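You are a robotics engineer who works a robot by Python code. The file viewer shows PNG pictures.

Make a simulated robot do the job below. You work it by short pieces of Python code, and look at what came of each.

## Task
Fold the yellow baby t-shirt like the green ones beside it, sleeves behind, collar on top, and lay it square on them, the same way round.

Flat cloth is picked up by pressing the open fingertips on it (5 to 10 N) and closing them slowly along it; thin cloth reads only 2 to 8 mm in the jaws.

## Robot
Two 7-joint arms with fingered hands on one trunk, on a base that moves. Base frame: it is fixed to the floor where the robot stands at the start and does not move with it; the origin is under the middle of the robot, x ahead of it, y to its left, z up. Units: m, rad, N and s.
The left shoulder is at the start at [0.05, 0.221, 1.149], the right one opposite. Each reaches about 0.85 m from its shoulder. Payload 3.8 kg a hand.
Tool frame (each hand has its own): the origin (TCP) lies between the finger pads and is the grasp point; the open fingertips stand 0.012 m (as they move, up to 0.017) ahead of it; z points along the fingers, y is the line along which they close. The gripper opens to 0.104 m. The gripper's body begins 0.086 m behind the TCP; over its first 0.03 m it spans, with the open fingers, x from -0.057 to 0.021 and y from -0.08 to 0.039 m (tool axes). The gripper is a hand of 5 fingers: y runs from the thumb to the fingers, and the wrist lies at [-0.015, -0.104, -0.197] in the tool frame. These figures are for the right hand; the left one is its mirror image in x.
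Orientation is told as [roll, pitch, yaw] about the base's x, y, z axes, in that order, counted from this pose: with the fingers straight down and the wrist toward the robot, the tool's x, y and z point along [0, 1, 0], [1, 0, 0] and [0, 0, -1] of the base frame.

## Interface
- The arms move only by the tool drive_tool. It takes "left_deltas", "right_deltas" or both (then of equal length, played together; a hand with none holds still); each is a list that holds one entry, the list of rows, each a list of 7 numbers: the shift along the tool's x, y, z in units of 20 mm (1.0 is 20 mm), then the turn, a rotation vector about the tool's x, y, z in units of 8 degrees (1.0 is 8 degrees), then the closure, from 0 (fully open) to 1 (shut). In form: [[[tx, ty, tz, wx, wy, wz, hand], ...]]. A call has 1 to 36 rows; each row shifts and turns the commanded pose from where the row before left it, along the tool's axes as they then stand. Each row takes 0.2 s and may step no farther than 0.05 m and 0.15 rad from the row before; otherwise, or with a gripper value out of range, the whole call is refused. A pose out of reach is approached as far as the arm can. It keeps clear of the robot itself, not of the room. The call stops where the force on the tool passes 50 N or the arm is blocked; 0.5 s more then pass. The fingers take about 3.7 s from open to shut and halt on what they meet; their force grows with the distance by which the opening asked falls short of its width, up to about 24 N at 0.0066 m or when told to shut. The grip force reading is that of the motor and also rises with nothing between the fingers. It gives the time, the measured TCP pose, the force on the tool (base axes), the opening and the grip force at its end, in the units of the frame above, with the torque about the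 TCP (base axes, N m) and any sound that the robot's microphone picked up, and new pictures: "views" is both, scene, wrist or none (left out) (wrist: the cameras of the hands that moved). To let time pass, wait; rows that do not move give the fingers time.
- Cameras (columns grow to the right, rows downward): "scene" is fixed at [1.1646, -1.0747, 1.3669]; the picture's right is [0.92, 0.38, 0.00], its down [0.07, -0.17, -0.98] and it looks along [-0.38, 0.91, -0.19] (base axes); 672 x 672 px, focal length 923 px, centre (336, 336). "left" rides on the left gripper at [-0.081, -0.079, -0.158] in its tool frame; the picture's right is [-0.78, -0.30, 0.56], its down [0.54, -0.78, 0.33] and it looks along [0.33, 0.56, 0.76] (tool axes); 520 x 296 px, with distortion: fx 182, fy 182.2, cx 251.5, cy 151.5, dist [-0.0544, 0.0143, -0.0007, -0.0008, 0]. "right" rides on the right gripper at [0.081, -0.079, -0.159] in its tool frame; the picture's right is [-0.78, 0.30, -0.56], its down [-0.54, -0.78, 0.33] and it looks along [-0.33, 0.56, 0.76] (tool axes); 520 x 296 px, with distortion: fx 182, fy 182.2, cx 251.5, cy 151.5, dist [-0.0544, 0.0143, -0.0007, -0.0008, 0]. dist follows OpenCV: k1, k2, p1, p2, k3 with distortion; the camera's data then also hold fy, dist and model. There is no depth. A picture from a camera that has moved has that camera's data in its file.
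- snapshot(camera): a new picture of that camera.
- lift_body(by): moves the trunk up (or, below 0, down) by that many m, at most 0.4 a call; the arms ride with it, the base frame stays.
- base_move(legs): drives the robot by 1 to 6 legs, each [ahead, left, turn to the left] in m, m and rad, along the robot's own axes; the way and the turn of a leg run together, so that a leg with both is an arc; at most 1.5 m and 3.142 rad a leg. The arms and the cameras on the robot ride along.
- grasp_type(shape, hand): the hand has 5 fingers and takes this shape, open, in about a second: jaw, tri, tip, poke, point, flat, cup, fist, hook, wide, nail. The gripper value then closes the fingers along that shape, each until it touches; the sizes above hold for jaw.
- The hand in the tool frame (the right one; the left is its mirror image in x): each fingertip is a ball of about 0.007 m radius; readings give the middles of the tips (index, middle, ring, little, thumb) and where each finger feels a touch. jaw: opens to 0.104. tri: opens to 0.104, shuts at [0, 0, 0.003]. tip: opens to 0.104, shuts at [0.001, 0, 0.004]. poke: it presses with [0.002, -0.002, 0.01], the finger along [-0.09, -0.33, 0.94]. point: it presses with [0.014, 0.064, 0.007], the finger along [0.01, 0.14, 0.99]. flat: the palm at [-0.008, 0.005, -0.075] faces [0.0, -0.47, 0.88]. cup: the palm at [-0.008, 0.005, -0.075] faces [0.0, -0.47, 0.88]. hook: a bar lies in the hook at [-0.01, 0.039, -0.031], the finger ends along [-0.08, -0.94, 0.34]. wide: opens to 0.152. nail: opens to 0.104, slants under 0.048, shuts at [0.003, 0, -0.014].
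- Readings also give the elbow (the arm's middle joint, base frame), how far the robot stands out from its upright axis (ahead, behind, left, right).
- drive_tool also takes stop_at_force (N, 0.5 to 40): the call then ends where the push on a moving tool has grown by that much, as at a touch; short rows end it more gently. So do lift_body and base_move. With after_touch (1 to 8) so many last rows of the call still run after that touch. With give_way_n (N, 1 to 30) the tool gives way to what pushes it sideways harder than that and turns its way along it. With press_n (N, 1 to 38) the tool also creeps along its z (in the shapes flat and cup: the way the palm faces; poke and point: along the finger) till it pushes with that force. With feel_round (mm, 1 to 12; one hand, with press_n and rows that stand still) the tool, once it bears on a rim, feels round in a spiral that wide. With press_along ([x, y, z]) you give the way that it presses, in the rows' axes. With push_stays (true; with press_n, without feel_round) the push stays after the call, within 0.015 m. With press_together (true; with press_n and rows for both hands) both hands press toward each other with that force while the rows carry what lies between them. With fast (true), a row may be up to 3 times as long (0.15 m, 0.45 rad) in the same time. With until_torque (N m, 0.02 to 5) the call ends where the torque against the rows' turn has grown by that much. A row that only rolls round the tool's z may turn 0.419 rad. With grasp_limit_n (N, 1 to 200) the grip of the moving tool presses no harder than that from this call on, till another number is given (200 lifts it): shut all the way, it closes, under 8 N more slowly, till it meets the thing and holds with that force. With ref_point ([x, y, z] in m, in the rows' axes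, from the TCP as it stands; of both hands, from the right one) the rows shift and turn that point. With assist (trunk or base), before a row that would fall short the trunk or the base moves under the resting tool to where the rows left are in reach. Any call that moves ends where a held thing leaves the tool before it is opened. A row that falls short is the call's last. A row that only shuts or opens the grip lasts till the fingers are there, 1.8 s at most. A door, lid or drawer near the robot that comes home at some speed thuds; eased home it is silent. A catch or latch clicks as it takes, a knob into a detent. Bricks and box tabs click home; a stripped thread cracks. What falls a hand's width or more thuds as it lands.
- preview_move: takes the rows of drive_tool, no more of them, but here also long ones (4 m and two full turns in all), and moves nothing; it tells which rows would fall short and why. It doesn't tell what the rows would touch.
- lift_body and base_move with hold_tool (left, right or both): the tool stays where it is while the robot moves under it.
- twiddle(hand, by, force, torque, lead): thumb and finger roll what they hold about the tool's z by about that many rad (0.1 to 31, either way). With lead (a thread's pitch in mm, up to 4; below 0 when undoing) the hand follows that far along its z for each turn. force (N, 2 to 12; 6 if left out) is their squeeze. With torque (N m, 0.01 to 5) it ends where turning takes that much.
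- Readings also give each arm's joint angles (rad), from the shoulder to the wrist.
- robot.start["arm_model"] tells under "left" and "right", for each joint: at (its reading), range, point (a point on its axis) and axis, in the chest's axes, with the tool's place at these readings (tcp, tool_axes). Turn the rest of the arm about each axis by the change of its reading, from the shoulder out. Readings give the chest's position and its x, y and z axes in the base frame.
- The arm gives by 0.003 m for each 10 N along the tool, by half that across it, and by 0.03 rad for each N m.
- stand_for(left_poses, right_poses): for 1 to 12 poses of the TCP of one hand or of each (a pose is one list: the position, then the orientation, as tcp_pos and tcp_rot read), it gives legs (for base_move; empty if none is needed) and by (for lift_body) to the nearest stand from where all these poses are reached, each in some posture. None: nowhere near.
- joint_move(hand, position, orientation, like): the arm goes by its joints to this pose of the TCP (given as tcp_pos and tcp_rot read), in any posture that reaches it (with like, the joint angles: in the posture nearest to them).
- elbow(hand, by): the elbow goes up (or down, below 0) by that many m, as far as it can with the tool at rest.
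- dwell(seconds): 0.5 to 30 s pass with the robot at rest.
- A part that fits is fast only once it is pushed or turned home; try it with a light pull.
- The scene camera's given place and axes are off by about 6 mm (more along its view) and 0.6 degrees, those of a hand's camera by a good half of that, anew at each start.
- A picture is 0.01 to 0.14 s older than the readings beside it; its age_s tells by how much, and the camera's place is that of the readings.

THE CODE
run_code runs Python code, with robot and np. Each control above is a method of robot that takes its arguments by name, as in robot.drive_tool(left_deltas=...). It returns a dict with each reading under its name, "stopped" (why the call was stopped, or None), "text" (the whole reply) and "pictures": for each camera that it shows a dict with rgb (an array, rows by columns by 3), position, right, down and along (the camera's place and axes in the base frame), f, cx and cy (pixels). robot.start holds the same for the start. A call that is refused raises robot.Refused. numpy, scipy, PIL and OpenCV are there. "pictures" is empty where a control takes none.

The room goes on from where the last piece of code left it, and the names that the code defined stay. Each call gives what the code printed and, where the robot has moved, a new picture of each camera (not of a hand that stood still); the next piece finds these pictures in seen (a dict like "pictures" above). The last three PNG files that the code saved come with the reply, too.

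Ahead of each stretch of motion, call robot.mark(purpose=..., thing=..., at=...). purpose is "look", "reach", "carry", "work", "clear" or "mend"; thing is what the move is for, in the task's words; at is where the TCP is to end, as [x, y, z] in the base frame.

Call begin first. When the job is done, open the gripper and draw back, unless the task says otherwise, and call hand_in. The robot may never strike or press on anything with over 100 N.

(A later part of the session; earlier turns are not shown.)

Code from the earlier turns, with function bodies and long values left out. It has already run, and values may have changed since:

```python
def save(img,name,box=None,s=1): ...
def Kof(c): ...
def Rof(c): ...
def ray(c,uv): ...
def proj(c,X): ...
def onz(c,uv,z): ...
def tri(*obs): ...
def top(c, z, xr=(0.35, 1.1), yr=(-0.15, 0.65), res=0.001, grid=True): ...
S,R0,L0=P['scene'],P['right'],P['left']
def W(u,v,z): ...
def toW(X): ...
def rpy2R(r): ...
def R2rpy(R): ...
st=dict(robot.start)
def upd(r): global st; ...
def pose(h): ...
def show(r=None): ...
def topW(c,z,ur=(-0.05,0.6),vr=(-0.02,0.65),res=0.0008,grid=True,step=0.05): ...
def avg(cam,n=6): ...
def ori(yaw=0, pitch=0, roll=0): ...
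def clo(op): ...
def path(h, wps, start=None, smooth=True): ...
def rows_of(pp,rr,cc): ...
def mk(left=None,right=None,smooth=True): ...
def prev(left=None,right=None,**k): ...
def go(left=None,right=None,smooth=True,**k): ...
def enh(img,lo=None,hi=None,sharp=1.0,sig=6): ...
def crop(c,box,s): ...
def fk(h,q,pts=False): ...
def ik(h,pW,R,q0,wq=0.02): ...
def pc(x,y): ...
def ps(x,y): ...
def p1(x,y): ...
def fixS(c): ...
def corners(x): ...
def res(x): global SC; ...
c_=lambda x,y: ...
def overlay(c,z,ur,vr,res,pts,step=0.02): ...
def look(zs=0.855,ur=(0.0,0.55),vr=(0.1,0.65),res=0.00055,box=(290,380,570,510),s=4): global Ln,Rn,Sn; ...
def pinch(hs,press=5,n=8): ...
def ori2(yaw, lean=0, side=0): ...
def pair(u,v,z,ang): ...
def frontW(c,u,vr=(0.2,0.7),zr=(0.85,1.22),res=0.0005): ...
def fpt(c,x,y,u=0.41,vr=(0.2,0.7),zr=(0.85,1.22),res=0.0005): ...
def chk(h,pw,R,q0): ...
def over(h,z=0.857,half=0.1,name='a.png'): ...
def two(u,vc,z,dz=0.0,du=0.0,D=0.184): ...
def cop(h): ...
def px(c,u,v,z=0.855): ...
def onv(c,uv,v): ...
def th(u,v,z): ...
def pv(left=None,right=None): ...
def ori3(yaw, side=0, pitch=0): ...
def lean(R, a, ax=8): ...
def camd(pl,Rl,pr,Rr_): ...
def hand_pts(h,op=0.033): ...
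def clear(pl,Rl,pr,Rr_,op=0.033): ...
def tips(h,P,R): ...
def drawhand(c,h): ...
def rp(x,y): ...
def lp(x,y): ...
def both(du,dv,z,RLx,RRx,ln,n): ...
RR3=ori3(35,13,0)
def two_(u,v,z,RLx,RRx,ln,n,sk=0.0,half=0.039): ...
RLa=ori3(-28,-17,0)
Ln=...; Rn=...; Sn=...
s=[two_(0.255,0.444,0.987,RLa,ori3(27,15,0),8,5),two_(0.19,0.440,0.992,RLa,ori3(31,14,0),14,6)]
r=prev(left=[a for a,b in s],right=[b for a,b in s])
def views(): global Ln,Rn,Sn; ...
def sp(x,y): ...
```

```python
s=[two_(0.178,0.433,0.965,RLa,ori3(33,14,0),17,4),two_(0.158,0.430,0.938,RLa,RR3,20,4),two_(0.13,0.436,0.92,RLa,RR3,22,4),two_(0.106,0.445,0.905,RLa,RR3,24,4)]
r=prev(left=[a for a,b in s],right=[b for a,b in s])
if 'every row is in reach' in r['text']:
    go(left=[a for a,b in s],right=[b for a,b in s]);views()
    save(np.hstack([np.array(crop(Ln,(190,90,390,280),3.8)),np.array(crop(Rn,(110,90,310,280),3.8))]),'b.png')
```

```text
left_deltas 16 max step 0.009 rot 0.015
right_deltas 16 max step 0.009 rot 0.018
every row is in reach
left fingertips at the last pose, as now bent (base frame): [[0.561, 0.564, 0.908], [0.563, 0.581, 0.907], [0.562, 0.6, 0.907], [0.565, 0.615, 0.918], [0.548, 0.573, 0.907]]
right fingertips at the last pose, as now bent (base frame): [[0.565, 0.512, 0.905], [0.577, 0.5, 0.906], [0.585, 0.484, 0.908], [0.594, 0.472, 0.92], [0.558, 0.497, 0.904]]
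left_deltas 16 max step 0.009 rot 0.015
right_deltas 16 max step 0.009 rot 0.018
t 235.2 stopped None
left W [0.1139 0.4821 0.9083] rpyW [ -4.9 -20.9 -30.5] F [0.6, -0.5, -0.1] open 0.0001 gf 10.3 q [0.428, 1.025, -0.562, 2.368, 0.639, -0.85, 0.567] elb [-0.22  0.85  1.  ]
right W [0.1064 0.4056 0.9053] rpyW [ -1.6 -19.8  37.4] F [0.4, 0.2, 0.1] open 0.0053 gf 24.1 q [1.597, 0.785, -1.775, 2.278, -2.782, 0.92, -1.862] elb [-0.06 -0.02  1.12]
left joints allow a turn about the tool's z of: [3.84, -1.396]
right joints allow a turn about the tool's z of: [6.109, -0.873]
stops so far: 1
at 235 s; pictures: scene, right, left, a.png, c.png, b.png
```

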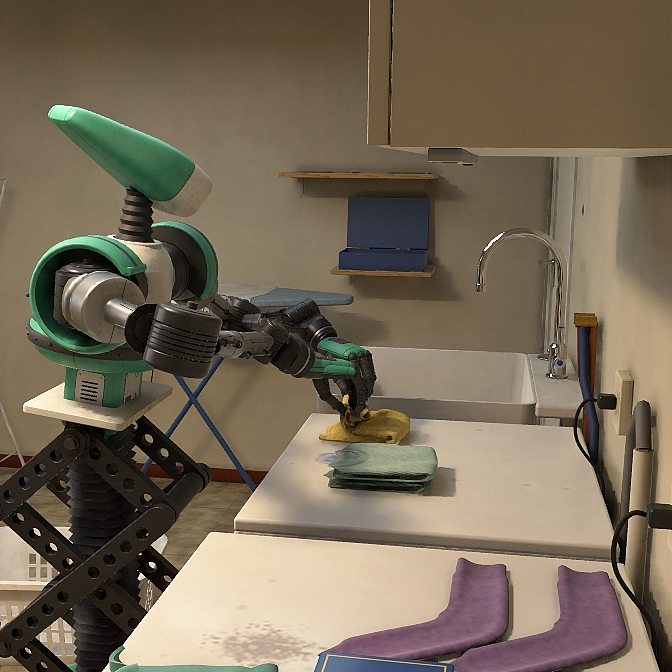

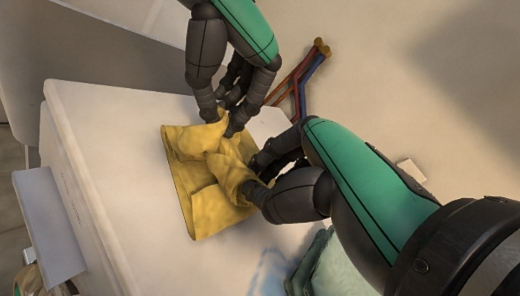

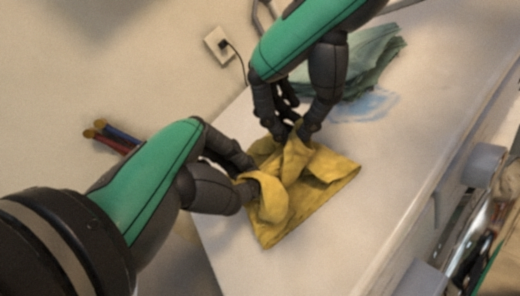

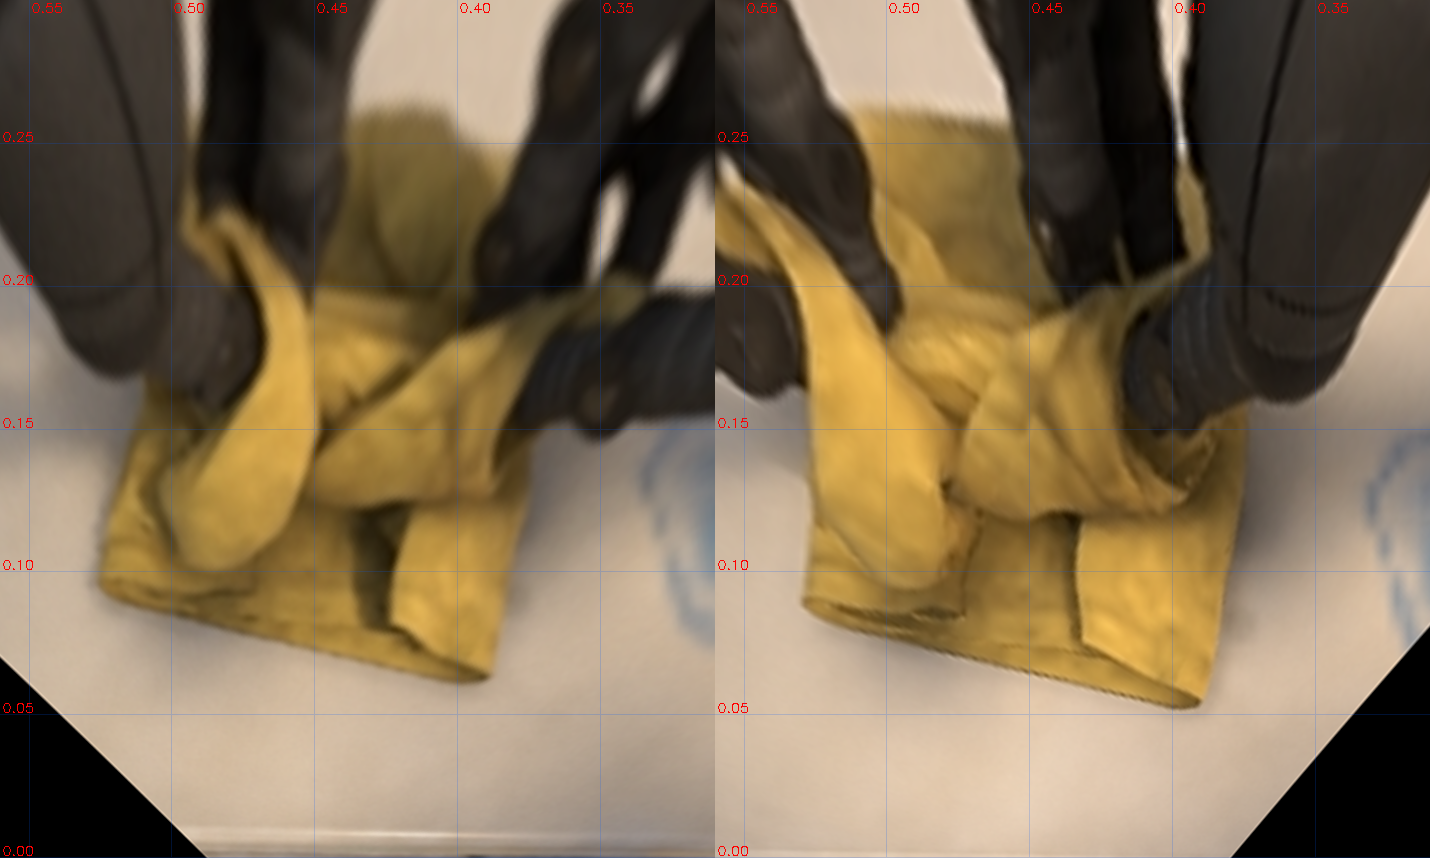

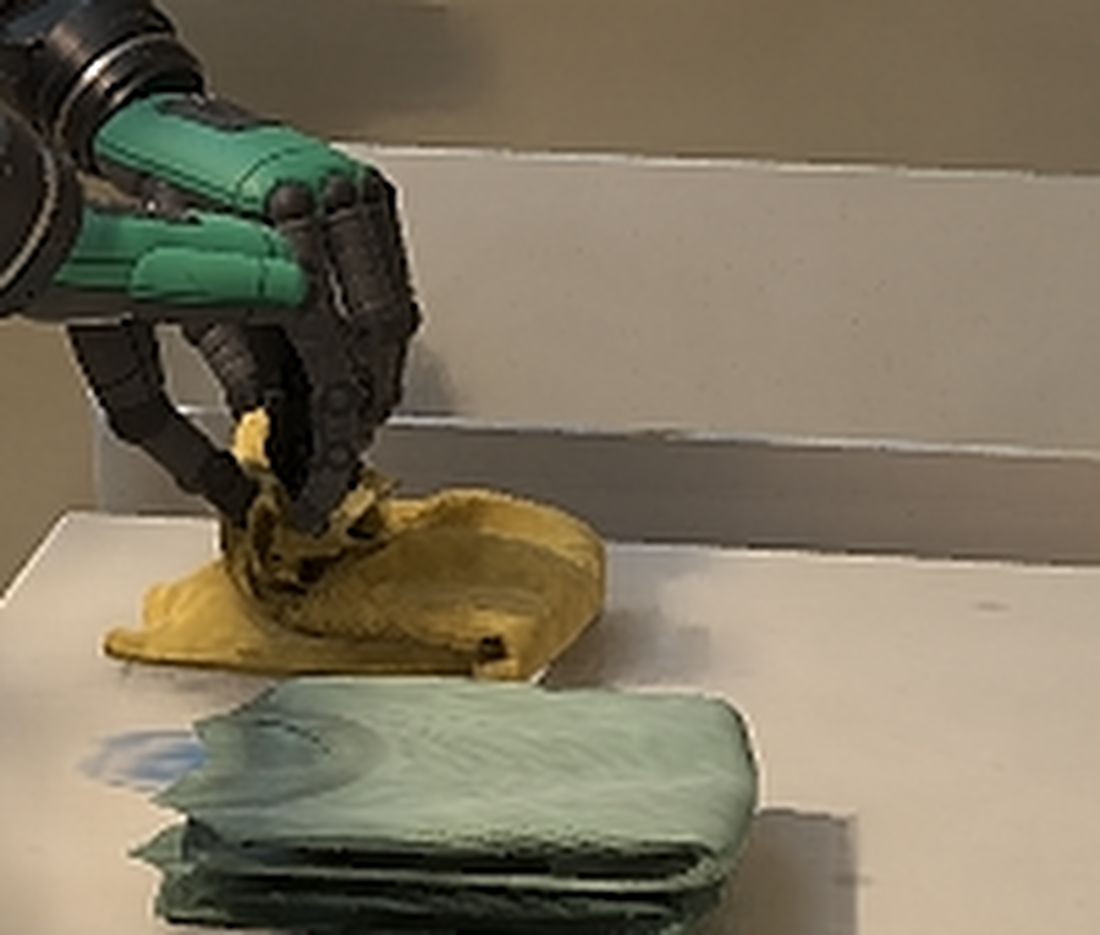

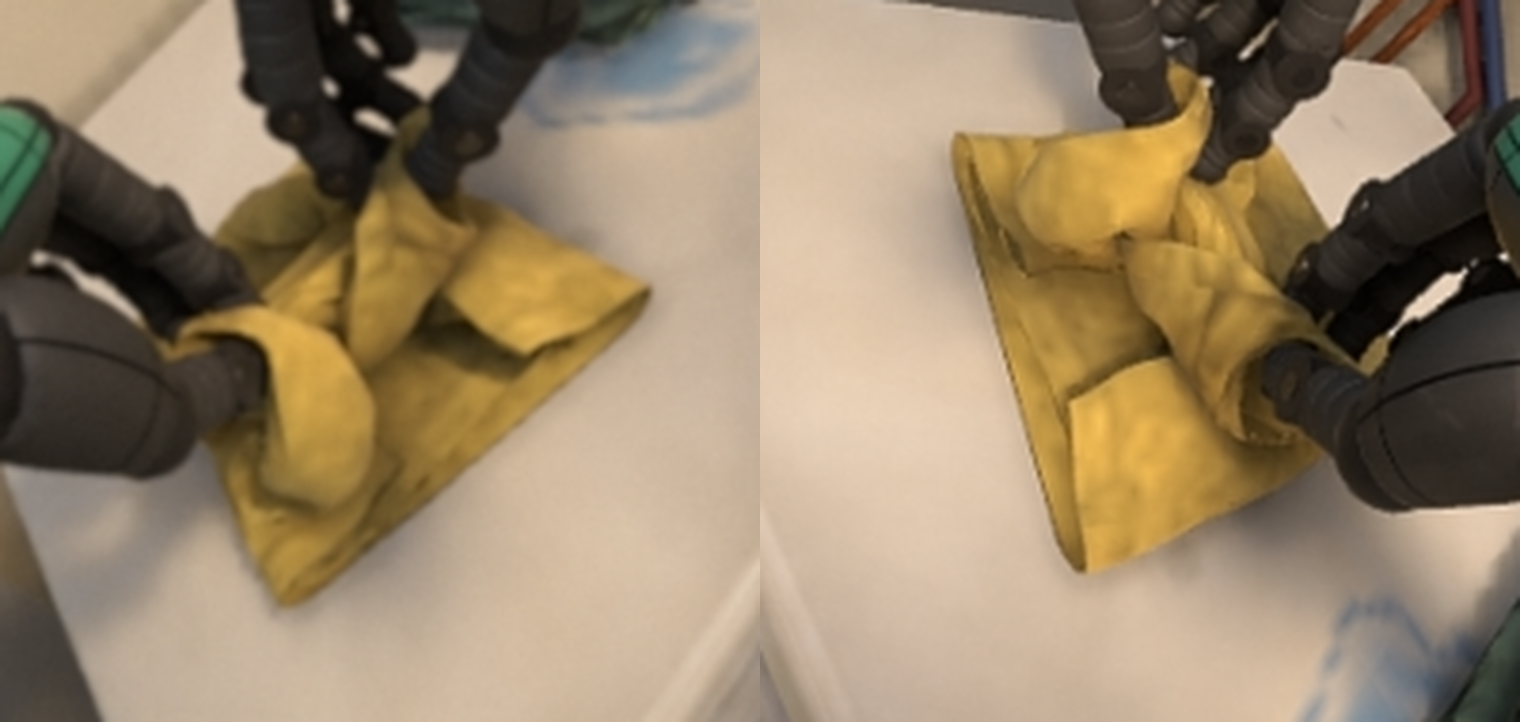

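```python
s=[two_(0.102,0.452,0.897,RLa,RR3,24,3,sk=0.004)]
a0,b0=s[0]
wl=[((a0[0][0]-0.004,a0[0][1]+.002,0.903),lean(RLa,22,0),clo(0.02),5),((a0[0][0]-0.006,a0[0][1]+.012,0.935),lean(RLa,14,0),clo(0.03),4),((0.16,0.53,0.985),ori3(-30,-10,0),clo(0.045),6)]
wr=[((b0[0][0]-0.004,b0[0][1]-.002,0.900),lean(RR3,22,0),clo(0.02),5),((b0[0][0]-0.006,b0[0][1]-.012,0.932),lean(RR3,14,0),clo(0.03),4),((0.15,0.36,0.985),ori3(28,8,0),clo(0.045),6)]
r=prev(left=[a0]+wl,right=[b0]+wr)
if 'every row is in reach' in r['text']:
    go(left=[a0],right=[b0])
    robot.mark(purpose='clear',thing='shoulders of the yellow t-shirt',at=W(0.15,0.36,0.985).tolist())
    go(left=wl,right=wr)
    look(zs=0.87,ur=(0,0.3),vr=(0.3,0.6),res=0.0003,box=(290,380,470,500),s=6)
```

```text
left_deltas 18 max step 0.017 rot 0.036
right_deltas 18 max step 0.02 rot 0.041
every row is in reach
left fingertips at the last pose, as now bent (base frame): [[0.594, 0.621, 0.981], [0.596, 0.639, 0.979], [0.595, 0.657, 0.98], [0.602, 0.672, 0.99], [0.582, 0.63, 0.984]]
right fingertips at the last pose, as now bent (base frame): [[0.62, 0.477, 0.981], [0.629, 0.463, 0.98], [0.635, 0.447, 0.981], [0.647, 0.435, 0.991], [0.61, 0.464, 0.986]]
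left_deltas 3 max step 0.004 rot 0.002
right_deltas 3 max step 0.005 rot 0.003
t 236.2 stopped None
left W [0.1148 0.4888 0.8995] rpyW [ -5.4 -21.3 -30.4] F [0.3, -0.4, -0.1] open 0.0001 gf 10.5 q [0.391, 1.052, -0.55, 2.356, 0.641, -0.792, 0.562] elb [-0.22  0.85  1.  ]
right W [0.0984 0.4129 0.8971] rpyW [ -1.3 -19.4  37.2] F [0.7, 0.2, 0.2] open 0.0053 gf 23.9 q [1.573, 0.757, -1.778, 2.278, -2.806, 0.948, -1.84] elb [-0.06 -0.02  1.11]
left joints allow a turn about the tool's z of: [3.665, -1.745]
right joints allow a turn about the tool's z of: [6.109, -0.873]
stops so far: 1
left_deltas 15 max step 0.017 rot 0.036
right_deltas 15 max step 0.02 rot 0.041
t 239.8 stopped None
left W [0.1589 0.5305 0.9855] rpyW [ -9.9   0.  -29.7] F [0.6, -0.2, 0.1] open 0.0445 gf 0.1 q [0.955, 0.887, -0.588, 2.012, 1.223, -1.395, 0.356] elb [-0.13  0.82  1.03]
right W [0.1493 0.3605 0.9851] rpyW [ 8.2  0.1 28.5] F [0.1, -0.5, 0.2] open 0.0457 gf 0.0 q [1.866, 0.789, -1.655, 2.005, -1.834, 0.993, -2.265] elb [-0.07 -0.02  1.18]
left joints allow a turn about the tool's z of: [2.967, -2.967]
right joints allow a turn about the tool's z of: [5.934, -0.349]
stops so far: 1
at 240 s; pictures: scene, right, left, a.png, b.png, c.png
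```

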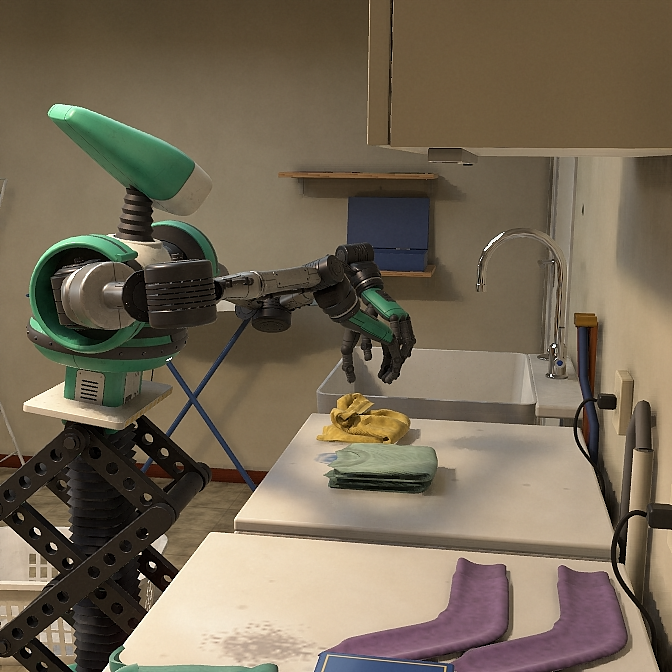

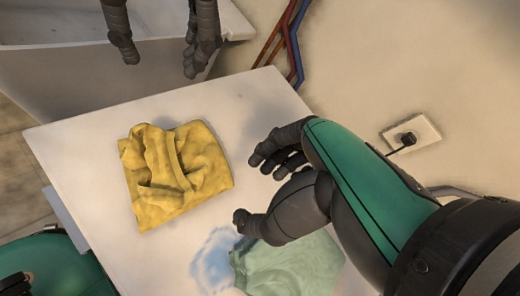

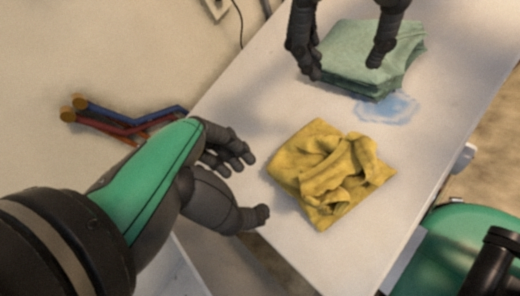

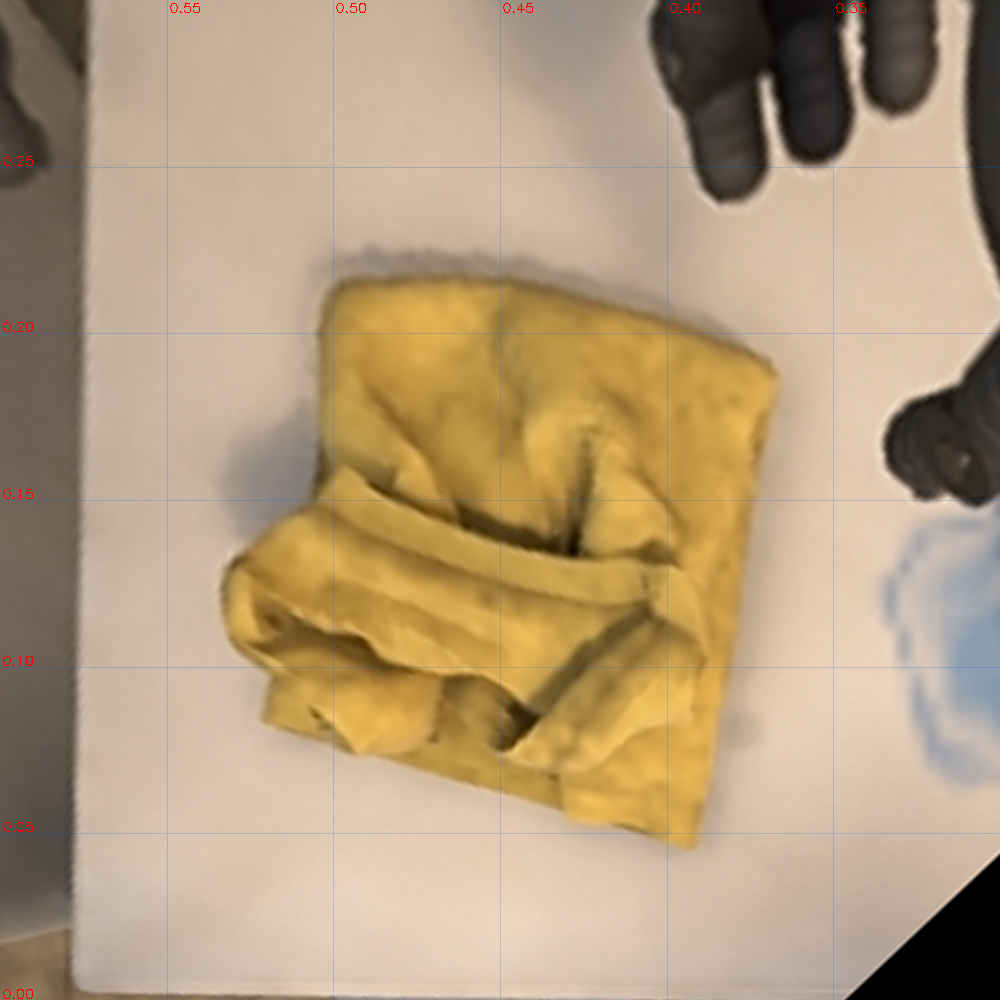

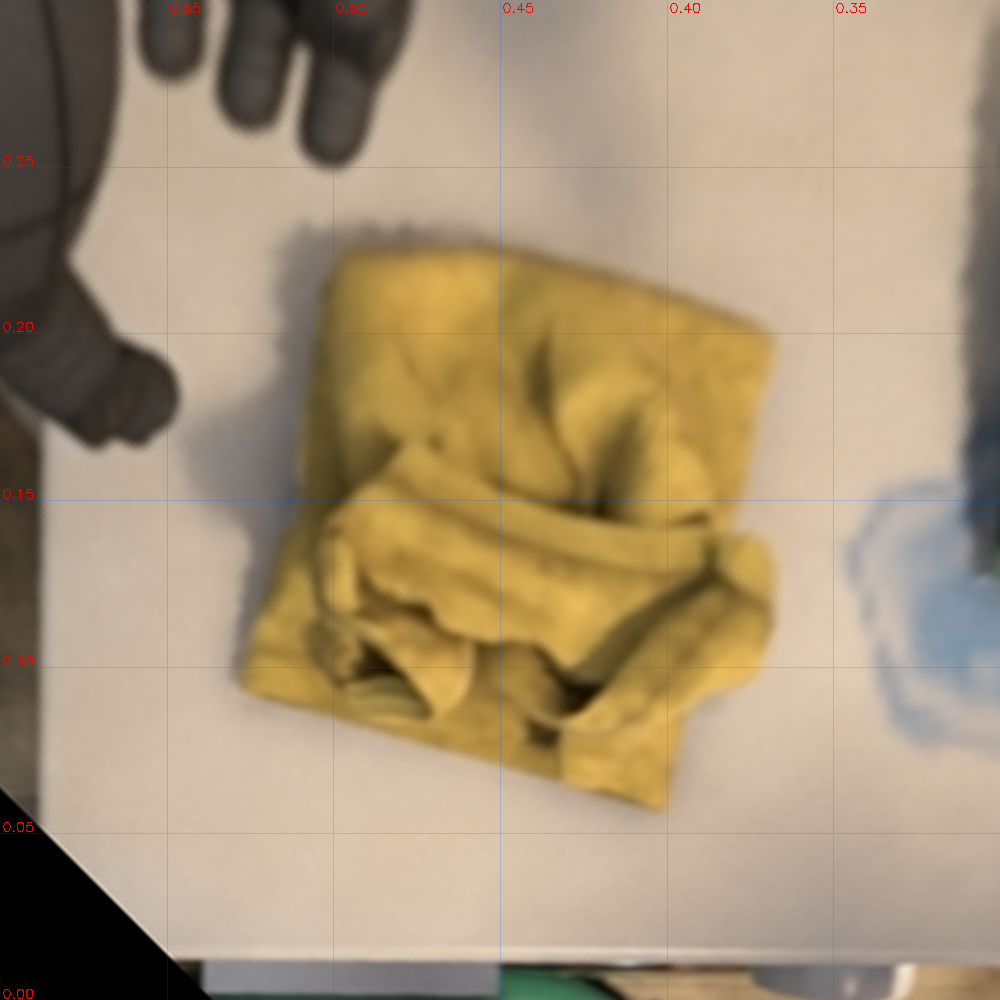

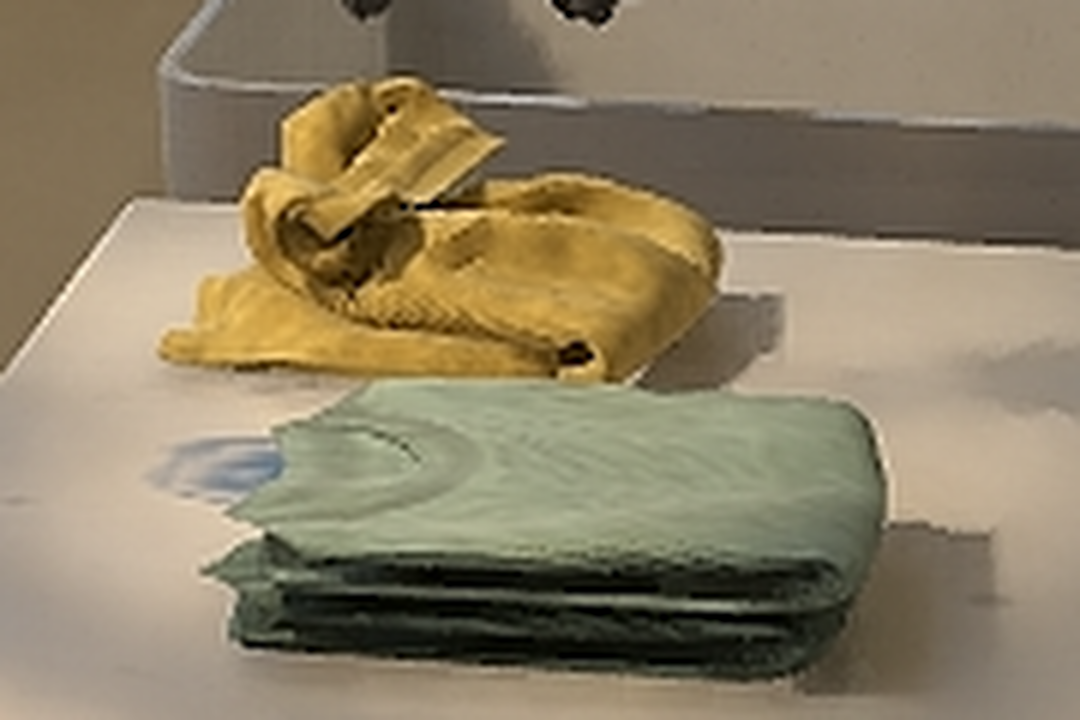

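```python
def sp2(x,y): return (290+x/6,380+y/6)
print(onv(Sn,sp2(606,365),0.368),onv(Sn,sp2(721,260),0.485),onv(Sn,sp2(560,175),0.485),onv(Sn,sp2(400,78),0.495),onv(Sn,sp2(887,480),0.27),onv(Sn,sp2(840,590),0.14))
A0=-9
RRg=ori3(A0+27,14,5);RLg=ori3(A0-28,-14,5)
op=0.044
GR=(0.195,0.392,0.866);GL=(0.218,0.475,0.868)
print(clear(GL,RLg,GR,RRg,op),tips('right',GR,RRg).tolist(),tips('left',GL,RLg).tolist())
RRh=ori3(27,15,0);RLh=ori3(-28,-15,0)
wl=[((GL[0],GL[1]+.005,0.92),RLg,None,5),(GL,RLg,None,3),((0.16,0.48,1.0),RLh,None,6),((0.135,0.46,1.05),RLh,None,3),((0.125,0.252,1.05),RLh,None,7),((0.19,0.252,1.0),RLh,None,4),((0.256,0.252,0.912),RLh,None,4)]
wr=[((GR[0],GR[1]-.005,0.92),RRg,None,5),(GR,RRg,None,3),((0.15,0.395,1.0),RRh,None,6),((0.125,0.375,1.05),RRh,None,3),((0.116,0.166,1.05),RRh,None,7),((0.18,0.166,1.0),RRh,None,4),((0.247,0.166,0.912),RRh,None,4)]
print(pv(wl,wr));print(clear(wl[-1][0],RLh,wr[-1][0],RRh,0.008))
```

```text
[0.196 0.368 0.862] [0.222 0.485 0.864] [0.169 0.485 0.89 ] [0.114 0.495 0.917] [0.287 0.27  0.863] [0.28  0.14  0.875]
fingers 0.004 cams 0.020 [[0.221, 0.407, 0.861], [0.226, 0.392, 0.857], [0.231, 0.376, 0.857], [0.239, 0.359, 0.864], [0.165, 0.383, 0.866]] [[0.236, 0.452, 0.863], [0.247, 0.465, 0.858], [0.258, 0.479, 0.858], [0.27, 0.493, 0.867], [0.193, 0.493, 0.868]]
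right hand would fall short: row 31, 32 (row 31: joint 7 at its end (1 is at the shoulder); short by 0.013 m and 0.0 rad; another posture of the arm reaches the last pose; with assist the robot looks for a place from which the row
fingers 0.025 cams 0.041
at 240 s; pictures: scene
```

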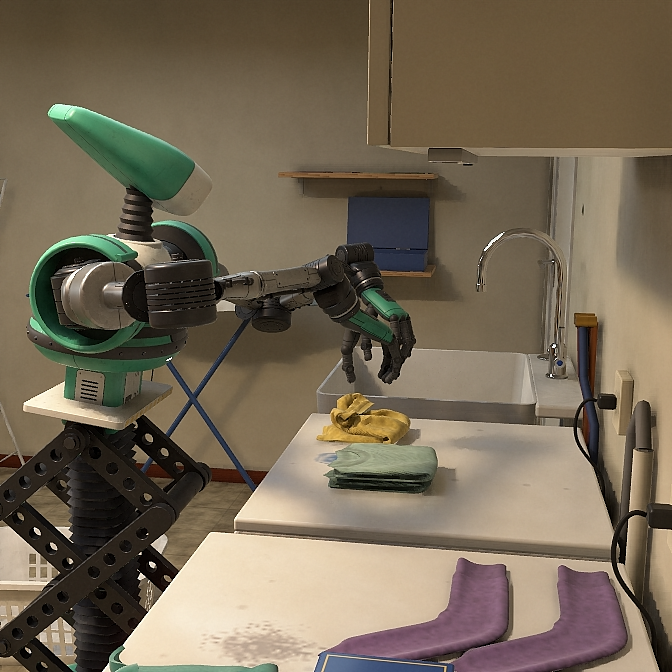

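```python
def tipsO(h,P,R,op):
    s=1 if h=='right' else -1;y=op/2+.007
    T=np.array([[s*.006,y,.0037],[-s*.011,y,.0043],[-s*.028,y+.001,0],[0,-y-.001,.003]])
    return toW(W(*P)+T@R.T).round(3)
def from_thumb(h,T,R,op):
    return tuple(np.array(T)-(toW(W(0,0,0)+R@np.array([0,-op/2-.008,.003]))-toW(W(0,0,0))))
for yr,yl,sl in ((18,-22,16),(20,-20,15),(16,-24,15)):
    RRg=ori3(A0+yr,sl,5);RLg=ori3(A0+yl,-sl,4)
    GR=from_thumb('right',(0.164,0.385,0.862),RRg,.046);GL=from_thumb('left',(0.193,0.491,0.864),RLg,.05)
    print(yr,yl,sl,clear(GL,RLg,GR,RRg,.048),np.round(GR,3),np.round(GL,3),tipsO('right',GR,RRg,.046).tolist(),tipsO('left',GL,RLg,.05).tolist())
    RRh=ori3(yr,sl+1,0);RLh=ori3(yl,-sl-1,0)
    wl=[((GL[0],GL[1]+.005,0.92),RLg,None,5),(GL,RLg,None,3),((0.16,0.48,1.0),RLh,None,6),((0.135,0.46,1.05),RLh,None,3),((0.125,0.258,1.05),RLh,None,7),((0.19,0.258,1.0),RLh,None,4),((0.256,0.258,0.912),RLh,None,4)]
    wr=[((GR[0],GR[1]-.005,0.92),RRg,None,5),(GR,RRg,None,3),((0.15,0.38,1.0),RRh,None,6),((0.125,0.36,1.05),RRh,None,3),((0.116,0.158,1.05),RRh,None,7),((0.18,0.158,1.0),RRh,None,4),((0.247,0.158,0.912),RRh,None,4)]
    print(pv(wl,wr));print(clear(wl[-1][0],RLh,wr[-1][0],RRh,0.008))
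```

```text
18 -22 16 fingers 0.024 cams 0.016 [0.195 0.389 0.862] [0.222 0.475 0.865] [[0.223, 0.4, 0.858], [0.225, 0.384, 0.852], [0.229, 0.367, 0.852], [0.164, 0.385, 0.862]] [[0.246, 0.452, 0.86], [0.254, 0.467, 0.855], [0.263, 0.481, 0.855], [0.193, 0.491, 0.864]]
every row is in reach
fingers 0.051 cams 0.043
20 -20 15 fingers 0.023 cams 0.010 [0.195 0.39  0.862] [0.222 0.476 0.865] [[0.223, 0.402, 0.858], [0.225, 0.386, 0.853], [0.23, 0.369, 0.852], [0.164, 0.385, 0.862]] [[0.247, 0.454, 0.86], [0.254, 0.469, 0.855], [0.264, 0.484, 0.855], [0.193, 0.491, 0.864]]
every row is in reach
fingers 0.050 cams 0.037
16 -24 15 fingers 0.022 cams 0.010 [0.195 0.388 0.862] [0.221 0.474 0.865] [[0.224, 0.398, 0.858], [0.225, 0.382, 0.853], [0.228, 0.365, 0.852], [0.164, 0.385, 0.862]] [[0.244, 0.451, 0.86], [0.253, 0.464, 0.855], [0.263, 0.479, 0.855], [0.193, 0.491, 0.864]]
every row is in reach
fingers 0.050 cams 0.037
at 240 s; pictures: scene
```

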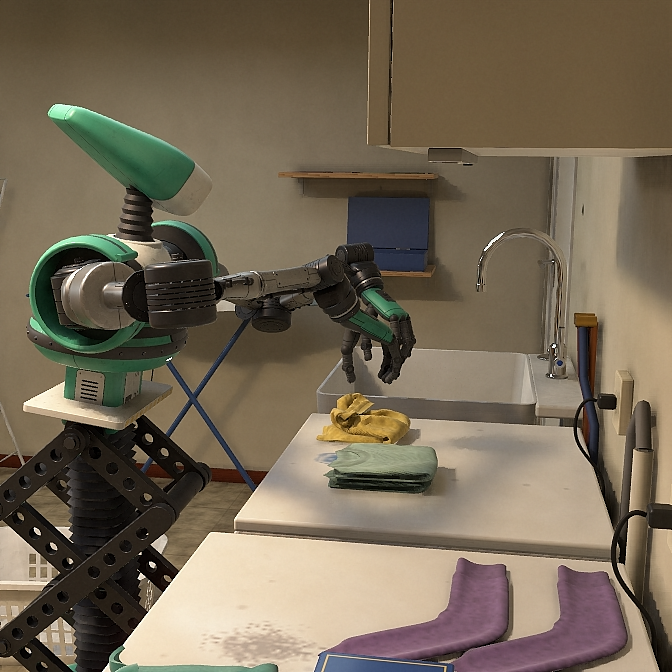

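```python
RRg=ori3(A0+20,15,1);RLg=ori3(A0-24,-15,0.5)
GR=from_thumb('right',(0.163,0.385,0.862),RRg,.046);GL=from_thumb('left',(0.192,0.491,0.864),RLg,.05)
print(clear(GL,RLg,GR,RRg,.048),np.round(GR,3),np.round(GL,3),tipsO('right',GR,RRg,.046).tolist(),tipsO('left',GL,RLg,.05).tolist())
robot.mark(purpose='reach',thing='fold edge of the folded yellow t-shirt',at=W(0.205,0.43,0.865).tolist())
wl=[((GL[0]-.004,GL[1]+.01,0.94),RLg,clo(0.05),5),((GL[0],GL[1],0.902),RLg,None,4)]
wr=[((GR[0]-.004,GR[1]-.006,0.94),RRg,clo(0.046),5),((GR[0],GR[1],0.90),RRg,None,4)]
r=prev(left=wl,right=wr)
if 'every row is in reach' in r['text']:
    go(left=wl,right=wr)
    over('left',0.868,0.08,'a.png');over('right',0.863,0.08,'b.png')
    save(crop(fixS(avg('scene',5)),(300,320,500,490),5.5),'c.png')
```

```text
fingers 0.018 cams 0.023 [0.194 0.39  0.864] [0.22  0.474 0.867] [[0.222, 0.403, 0.862], [0.225, 0.387, 0.857], [0.229, 0.37, 0.857], [0.163, 0.385, 0.862]] [[0.243, 0.451, 0.864], [0.252, 0.464, 0.859], [0.262, 0.478, 0.859], [0.192, 0.491, 0.864]]
left_deltas 9 max step 0.023 rot 0.021
right_deltas 9 max step 0.016 rot 0.066
every row is in reach
left fingertips at the last pose, as now bent (base frame): [[0.682, 0.573, 0.899], [0.688, 0.588, 0.895], [0.694, 0.605, 0.894], [0.702, 0.62, 0.902], [0.628, 0.599, 0.899]]
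right fingertips at the last pose, as now bent (base frame): [[0.675, 0.52, 0.897], [0.681, 0.505, 0.893], [0.688, 0.489, 0.892], [0.697, 0.473, 0.9], [0.621, 0.49, 0.897]]
left_deltas 9 max step 0.023 rot 0.021
right_deltas 9 max step 0.016 rot 0.066
t 242.1 stopped None
left W [0.221  0.4731 0.9008] rpyW [-15.    0.5 -33.2] F [0.3, 0.1, -0.4] open 0.049 gf 0.0 q [0.962, 0.627, -0.726, 1.655, 1.143, -1.241, 0.178] elb [-0.09  0.76  1.  ]
right W [0.1951 0.3893 0.8998] rpyW [14.8  0.8 10.8] F [0.2, -0.1, 0.1] open 0.0459 gf 0.1 q [1.689, 0.63, -1.721, 1.831, -2.145, 0.929, -1.829] elb [-0.04  0.01  1.14]
left joints allow a turn about the tool's z of: [1.571, -2.793]
right joints allow a turn about the tool's z of: [2.618, -0.524]
stops so far: 1
left tips [[0.243, 0.45, 0.898], [0.253, 0.464, 0.894], [0.264, 0.478, 0.893], [0.274, 0.492, 0.901], [0.193, 0.49, 0.898]]
right tips [[0.223, 0.401, 0.897], [0.226, 0.386, 0.893], [0.229, 0.369, 0.892], [0.235, 0.351, 0.9], [0.165, 0.384, 0.898]]
at 242 s; pictures: scene, right, left, a.png, b.png, c.png
```

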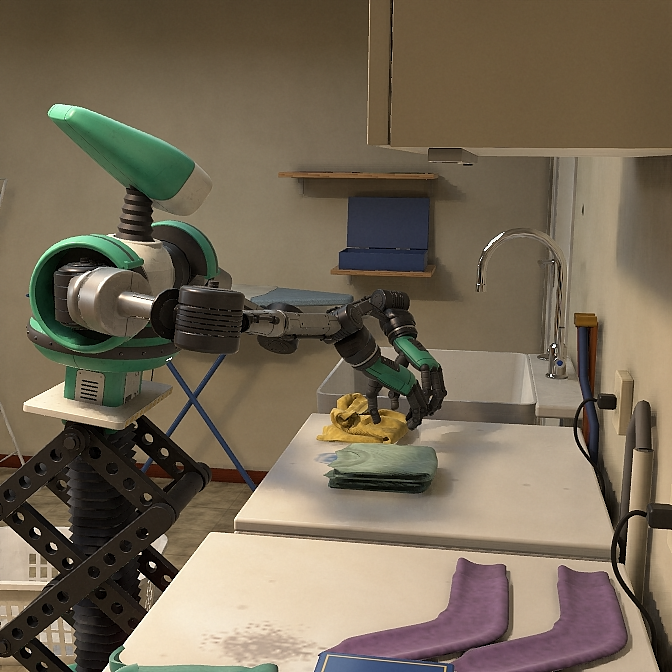

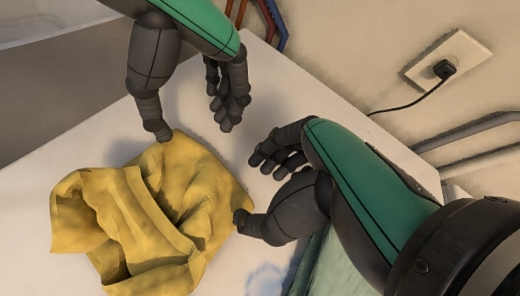

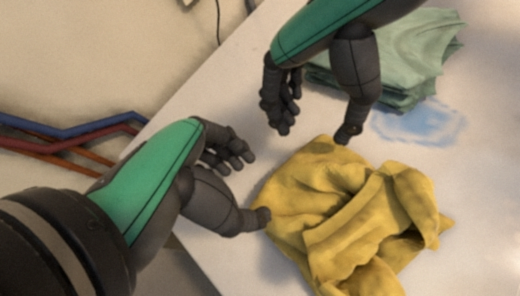

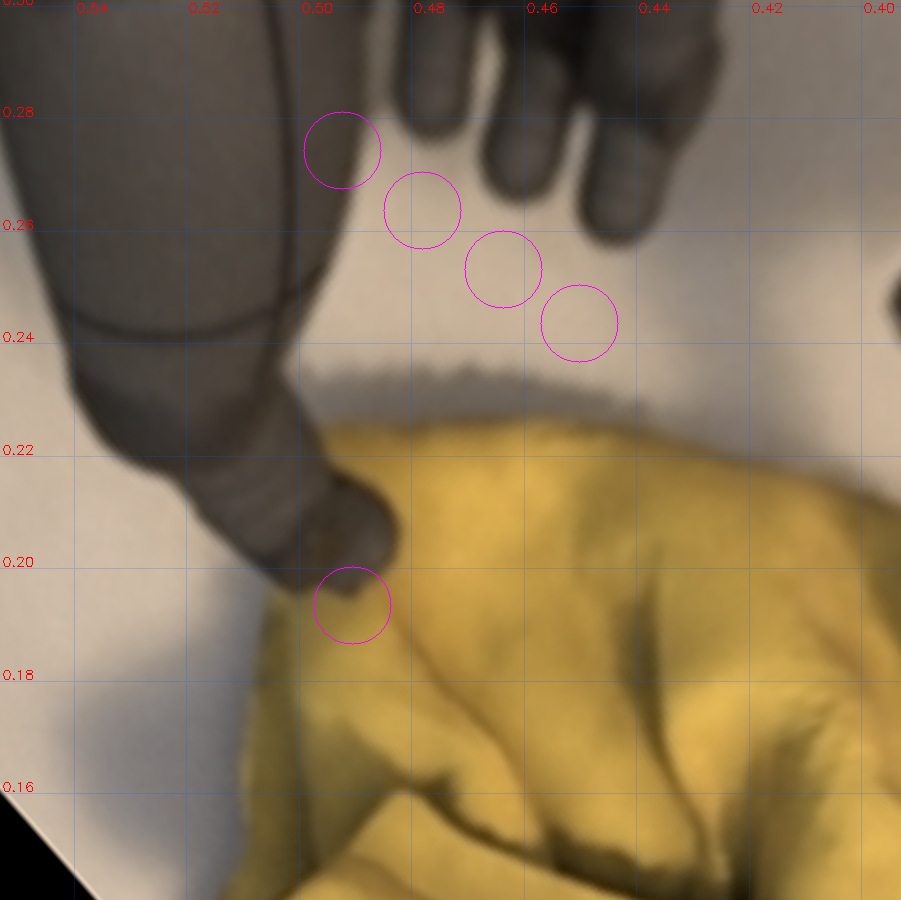

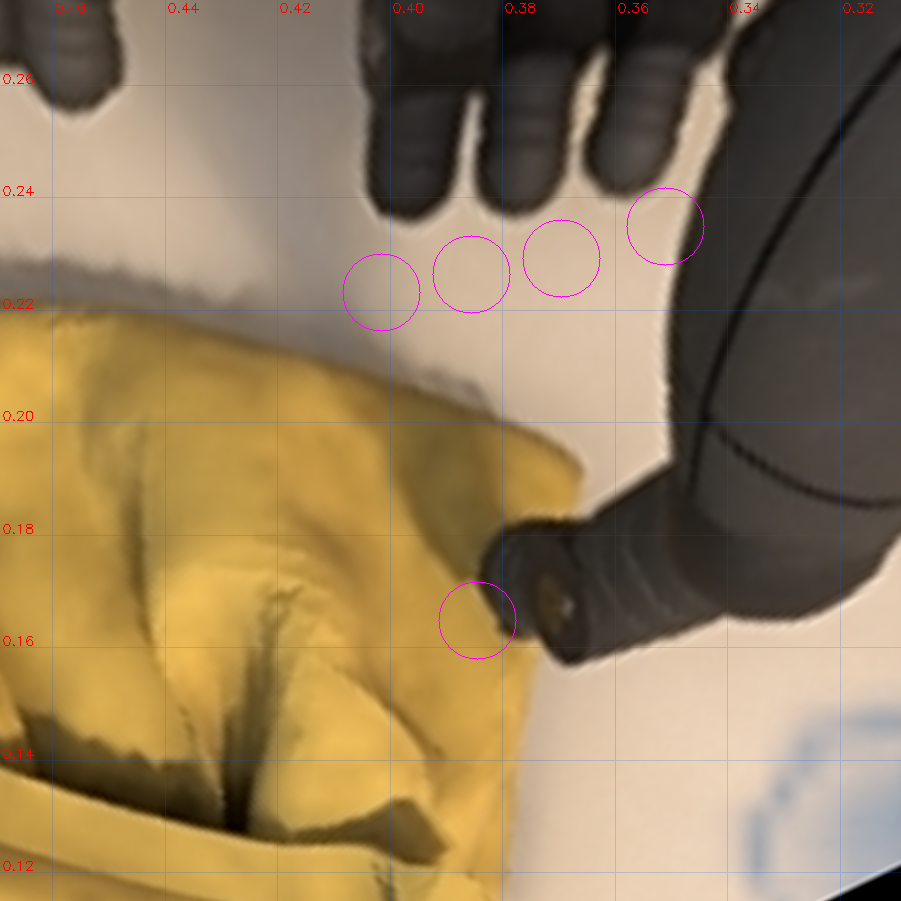

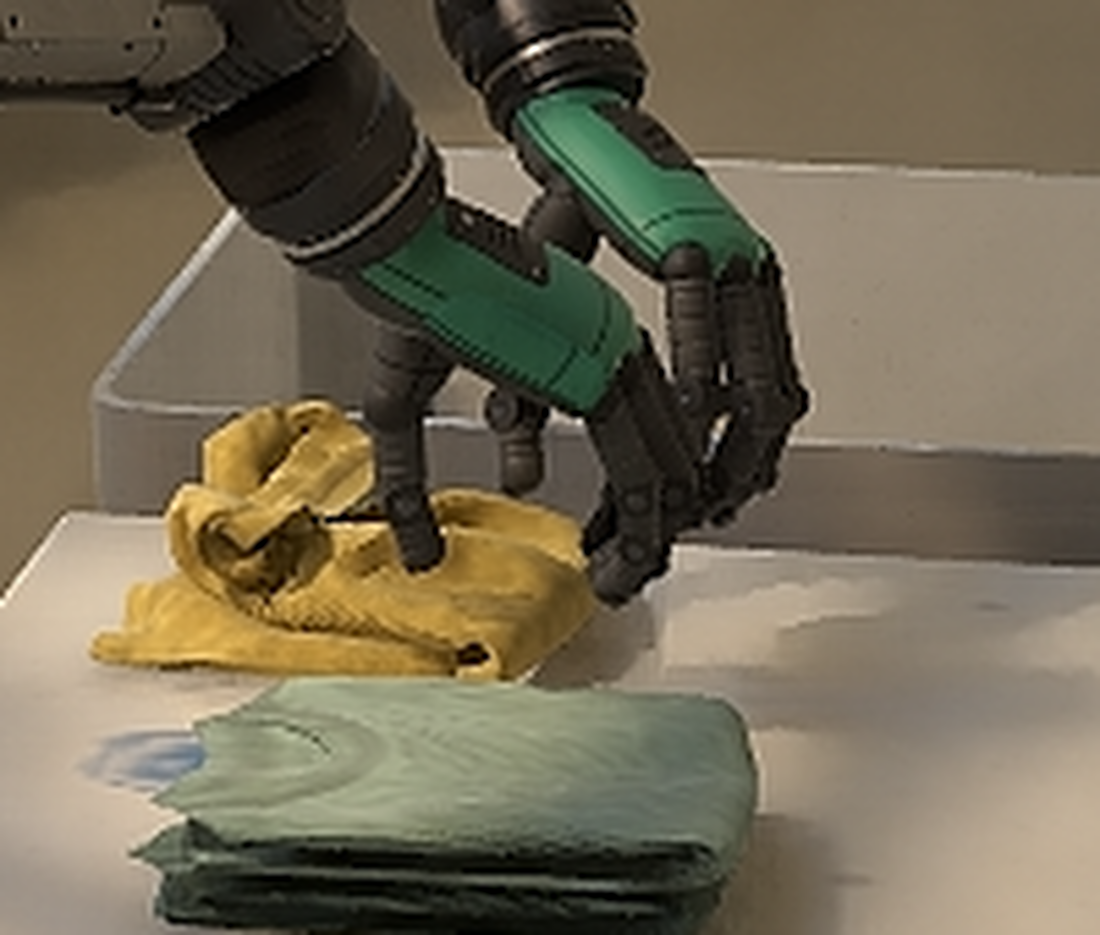

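```python
m0={h:np.array(st[h+'_moment']) for h in('left','right')};f0_={h:np.array(st[h+'_force']) for h in('left','right')}
GR2=(0.196,0.3925,0.8645);GL2=(0.221,0.473,0.868)
print(clear(GL2,RLg,GR2,RRg,.048))
go(left=[(GL2,RLg,None,6)],right=[(GR2,RRg,None,6)])
go(left=[(None,None,None,5)],right=[(None,None,None,5)],press_n=6,push_stays=True)
print(cop('left'),cop('right'))
save(crop(avg('left',4),(200,90,380,250),5.5),'a.png');save(crop(avg('right',3),(130,100,310,260),5.5),'b.png')
save(crop(fixS(avg('scene',5)),(300,350,480,470),6),'c.png')
```

```text
fingers 0.015 cams 0.019
left_deltas 6 max step 0.005 rot 0.001
right_deltas 6 max step 0.006 rot 0.001
t 243.7 stopped None
left W [0.2205 0.4734 0.8684] rpyW [-15.    0.6 -32.8] F [0.3, -0.3, 0.3] open 0.0493 gf 0.1 q [0.909, 0.625, -0.74, 1.634, 1.115, -1.182, 0.159] elb [-0.1   0.76  0.99]
right W [0.1949 0.3931 0.8641] rpyW [14.9  1.3 10.8] F [0.4, -0.2, 1.2] open 0.046 gf 0.0 q [1.651, 0.6, -1.773, 1.791, -2.203, 0.876, -1.791] elb [-0.03  0.02  1.13]
left joints allow a turn about the tool's z of: [1.571, -2.793]
right joints allow a turn about the tool's z of: [2.443, -0.524]
stops so far: 1
left_deltas 5 max step 0.0 rot 0.0
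right_deltas 5 max step 0.0 rot 0.0
t 245.1 stopped None
left W [0.2199 0.4728 0.8649] rpyW [-14.9   0.6 -32.8] F [1.1, 0.7, 6.2] open 0.0495 gf 0.0 q [0.906, 0.62, -0.744, 1.628, 1.11, -1.176, 0.155] elb [-0.1   0.76  0.98]
right W [0.1944 0.3937 0.8619] rpyW [14.9  1.5 10.9] F [0.6, -0.1, 5.0] open 0.0466 gf 0.0 q [1.646, 0.595, -1.773, 1.784, -2.203, 0.873, -1.792] elb [-0.03  0.02  1.13]
left_mean force: [0.65, 0.62, 3.18]
left_still pressing with: 6
right_mean force: [0.63, -0.48, 3.67]
right_still pressing with: 6
left joints allow a turn about the tool's z of: [1.571, -2.618]
right joints allow a turn about the tool's z of: [2.443, -0.524]
stops so far: 1
Fz 6.6 cop tool x 0.002 y -0.044 Fz 4.9 cop tool x -0.003 y -0.045
at 245 s; pictures: scene, right, left, a.png, b.png, c.png
```

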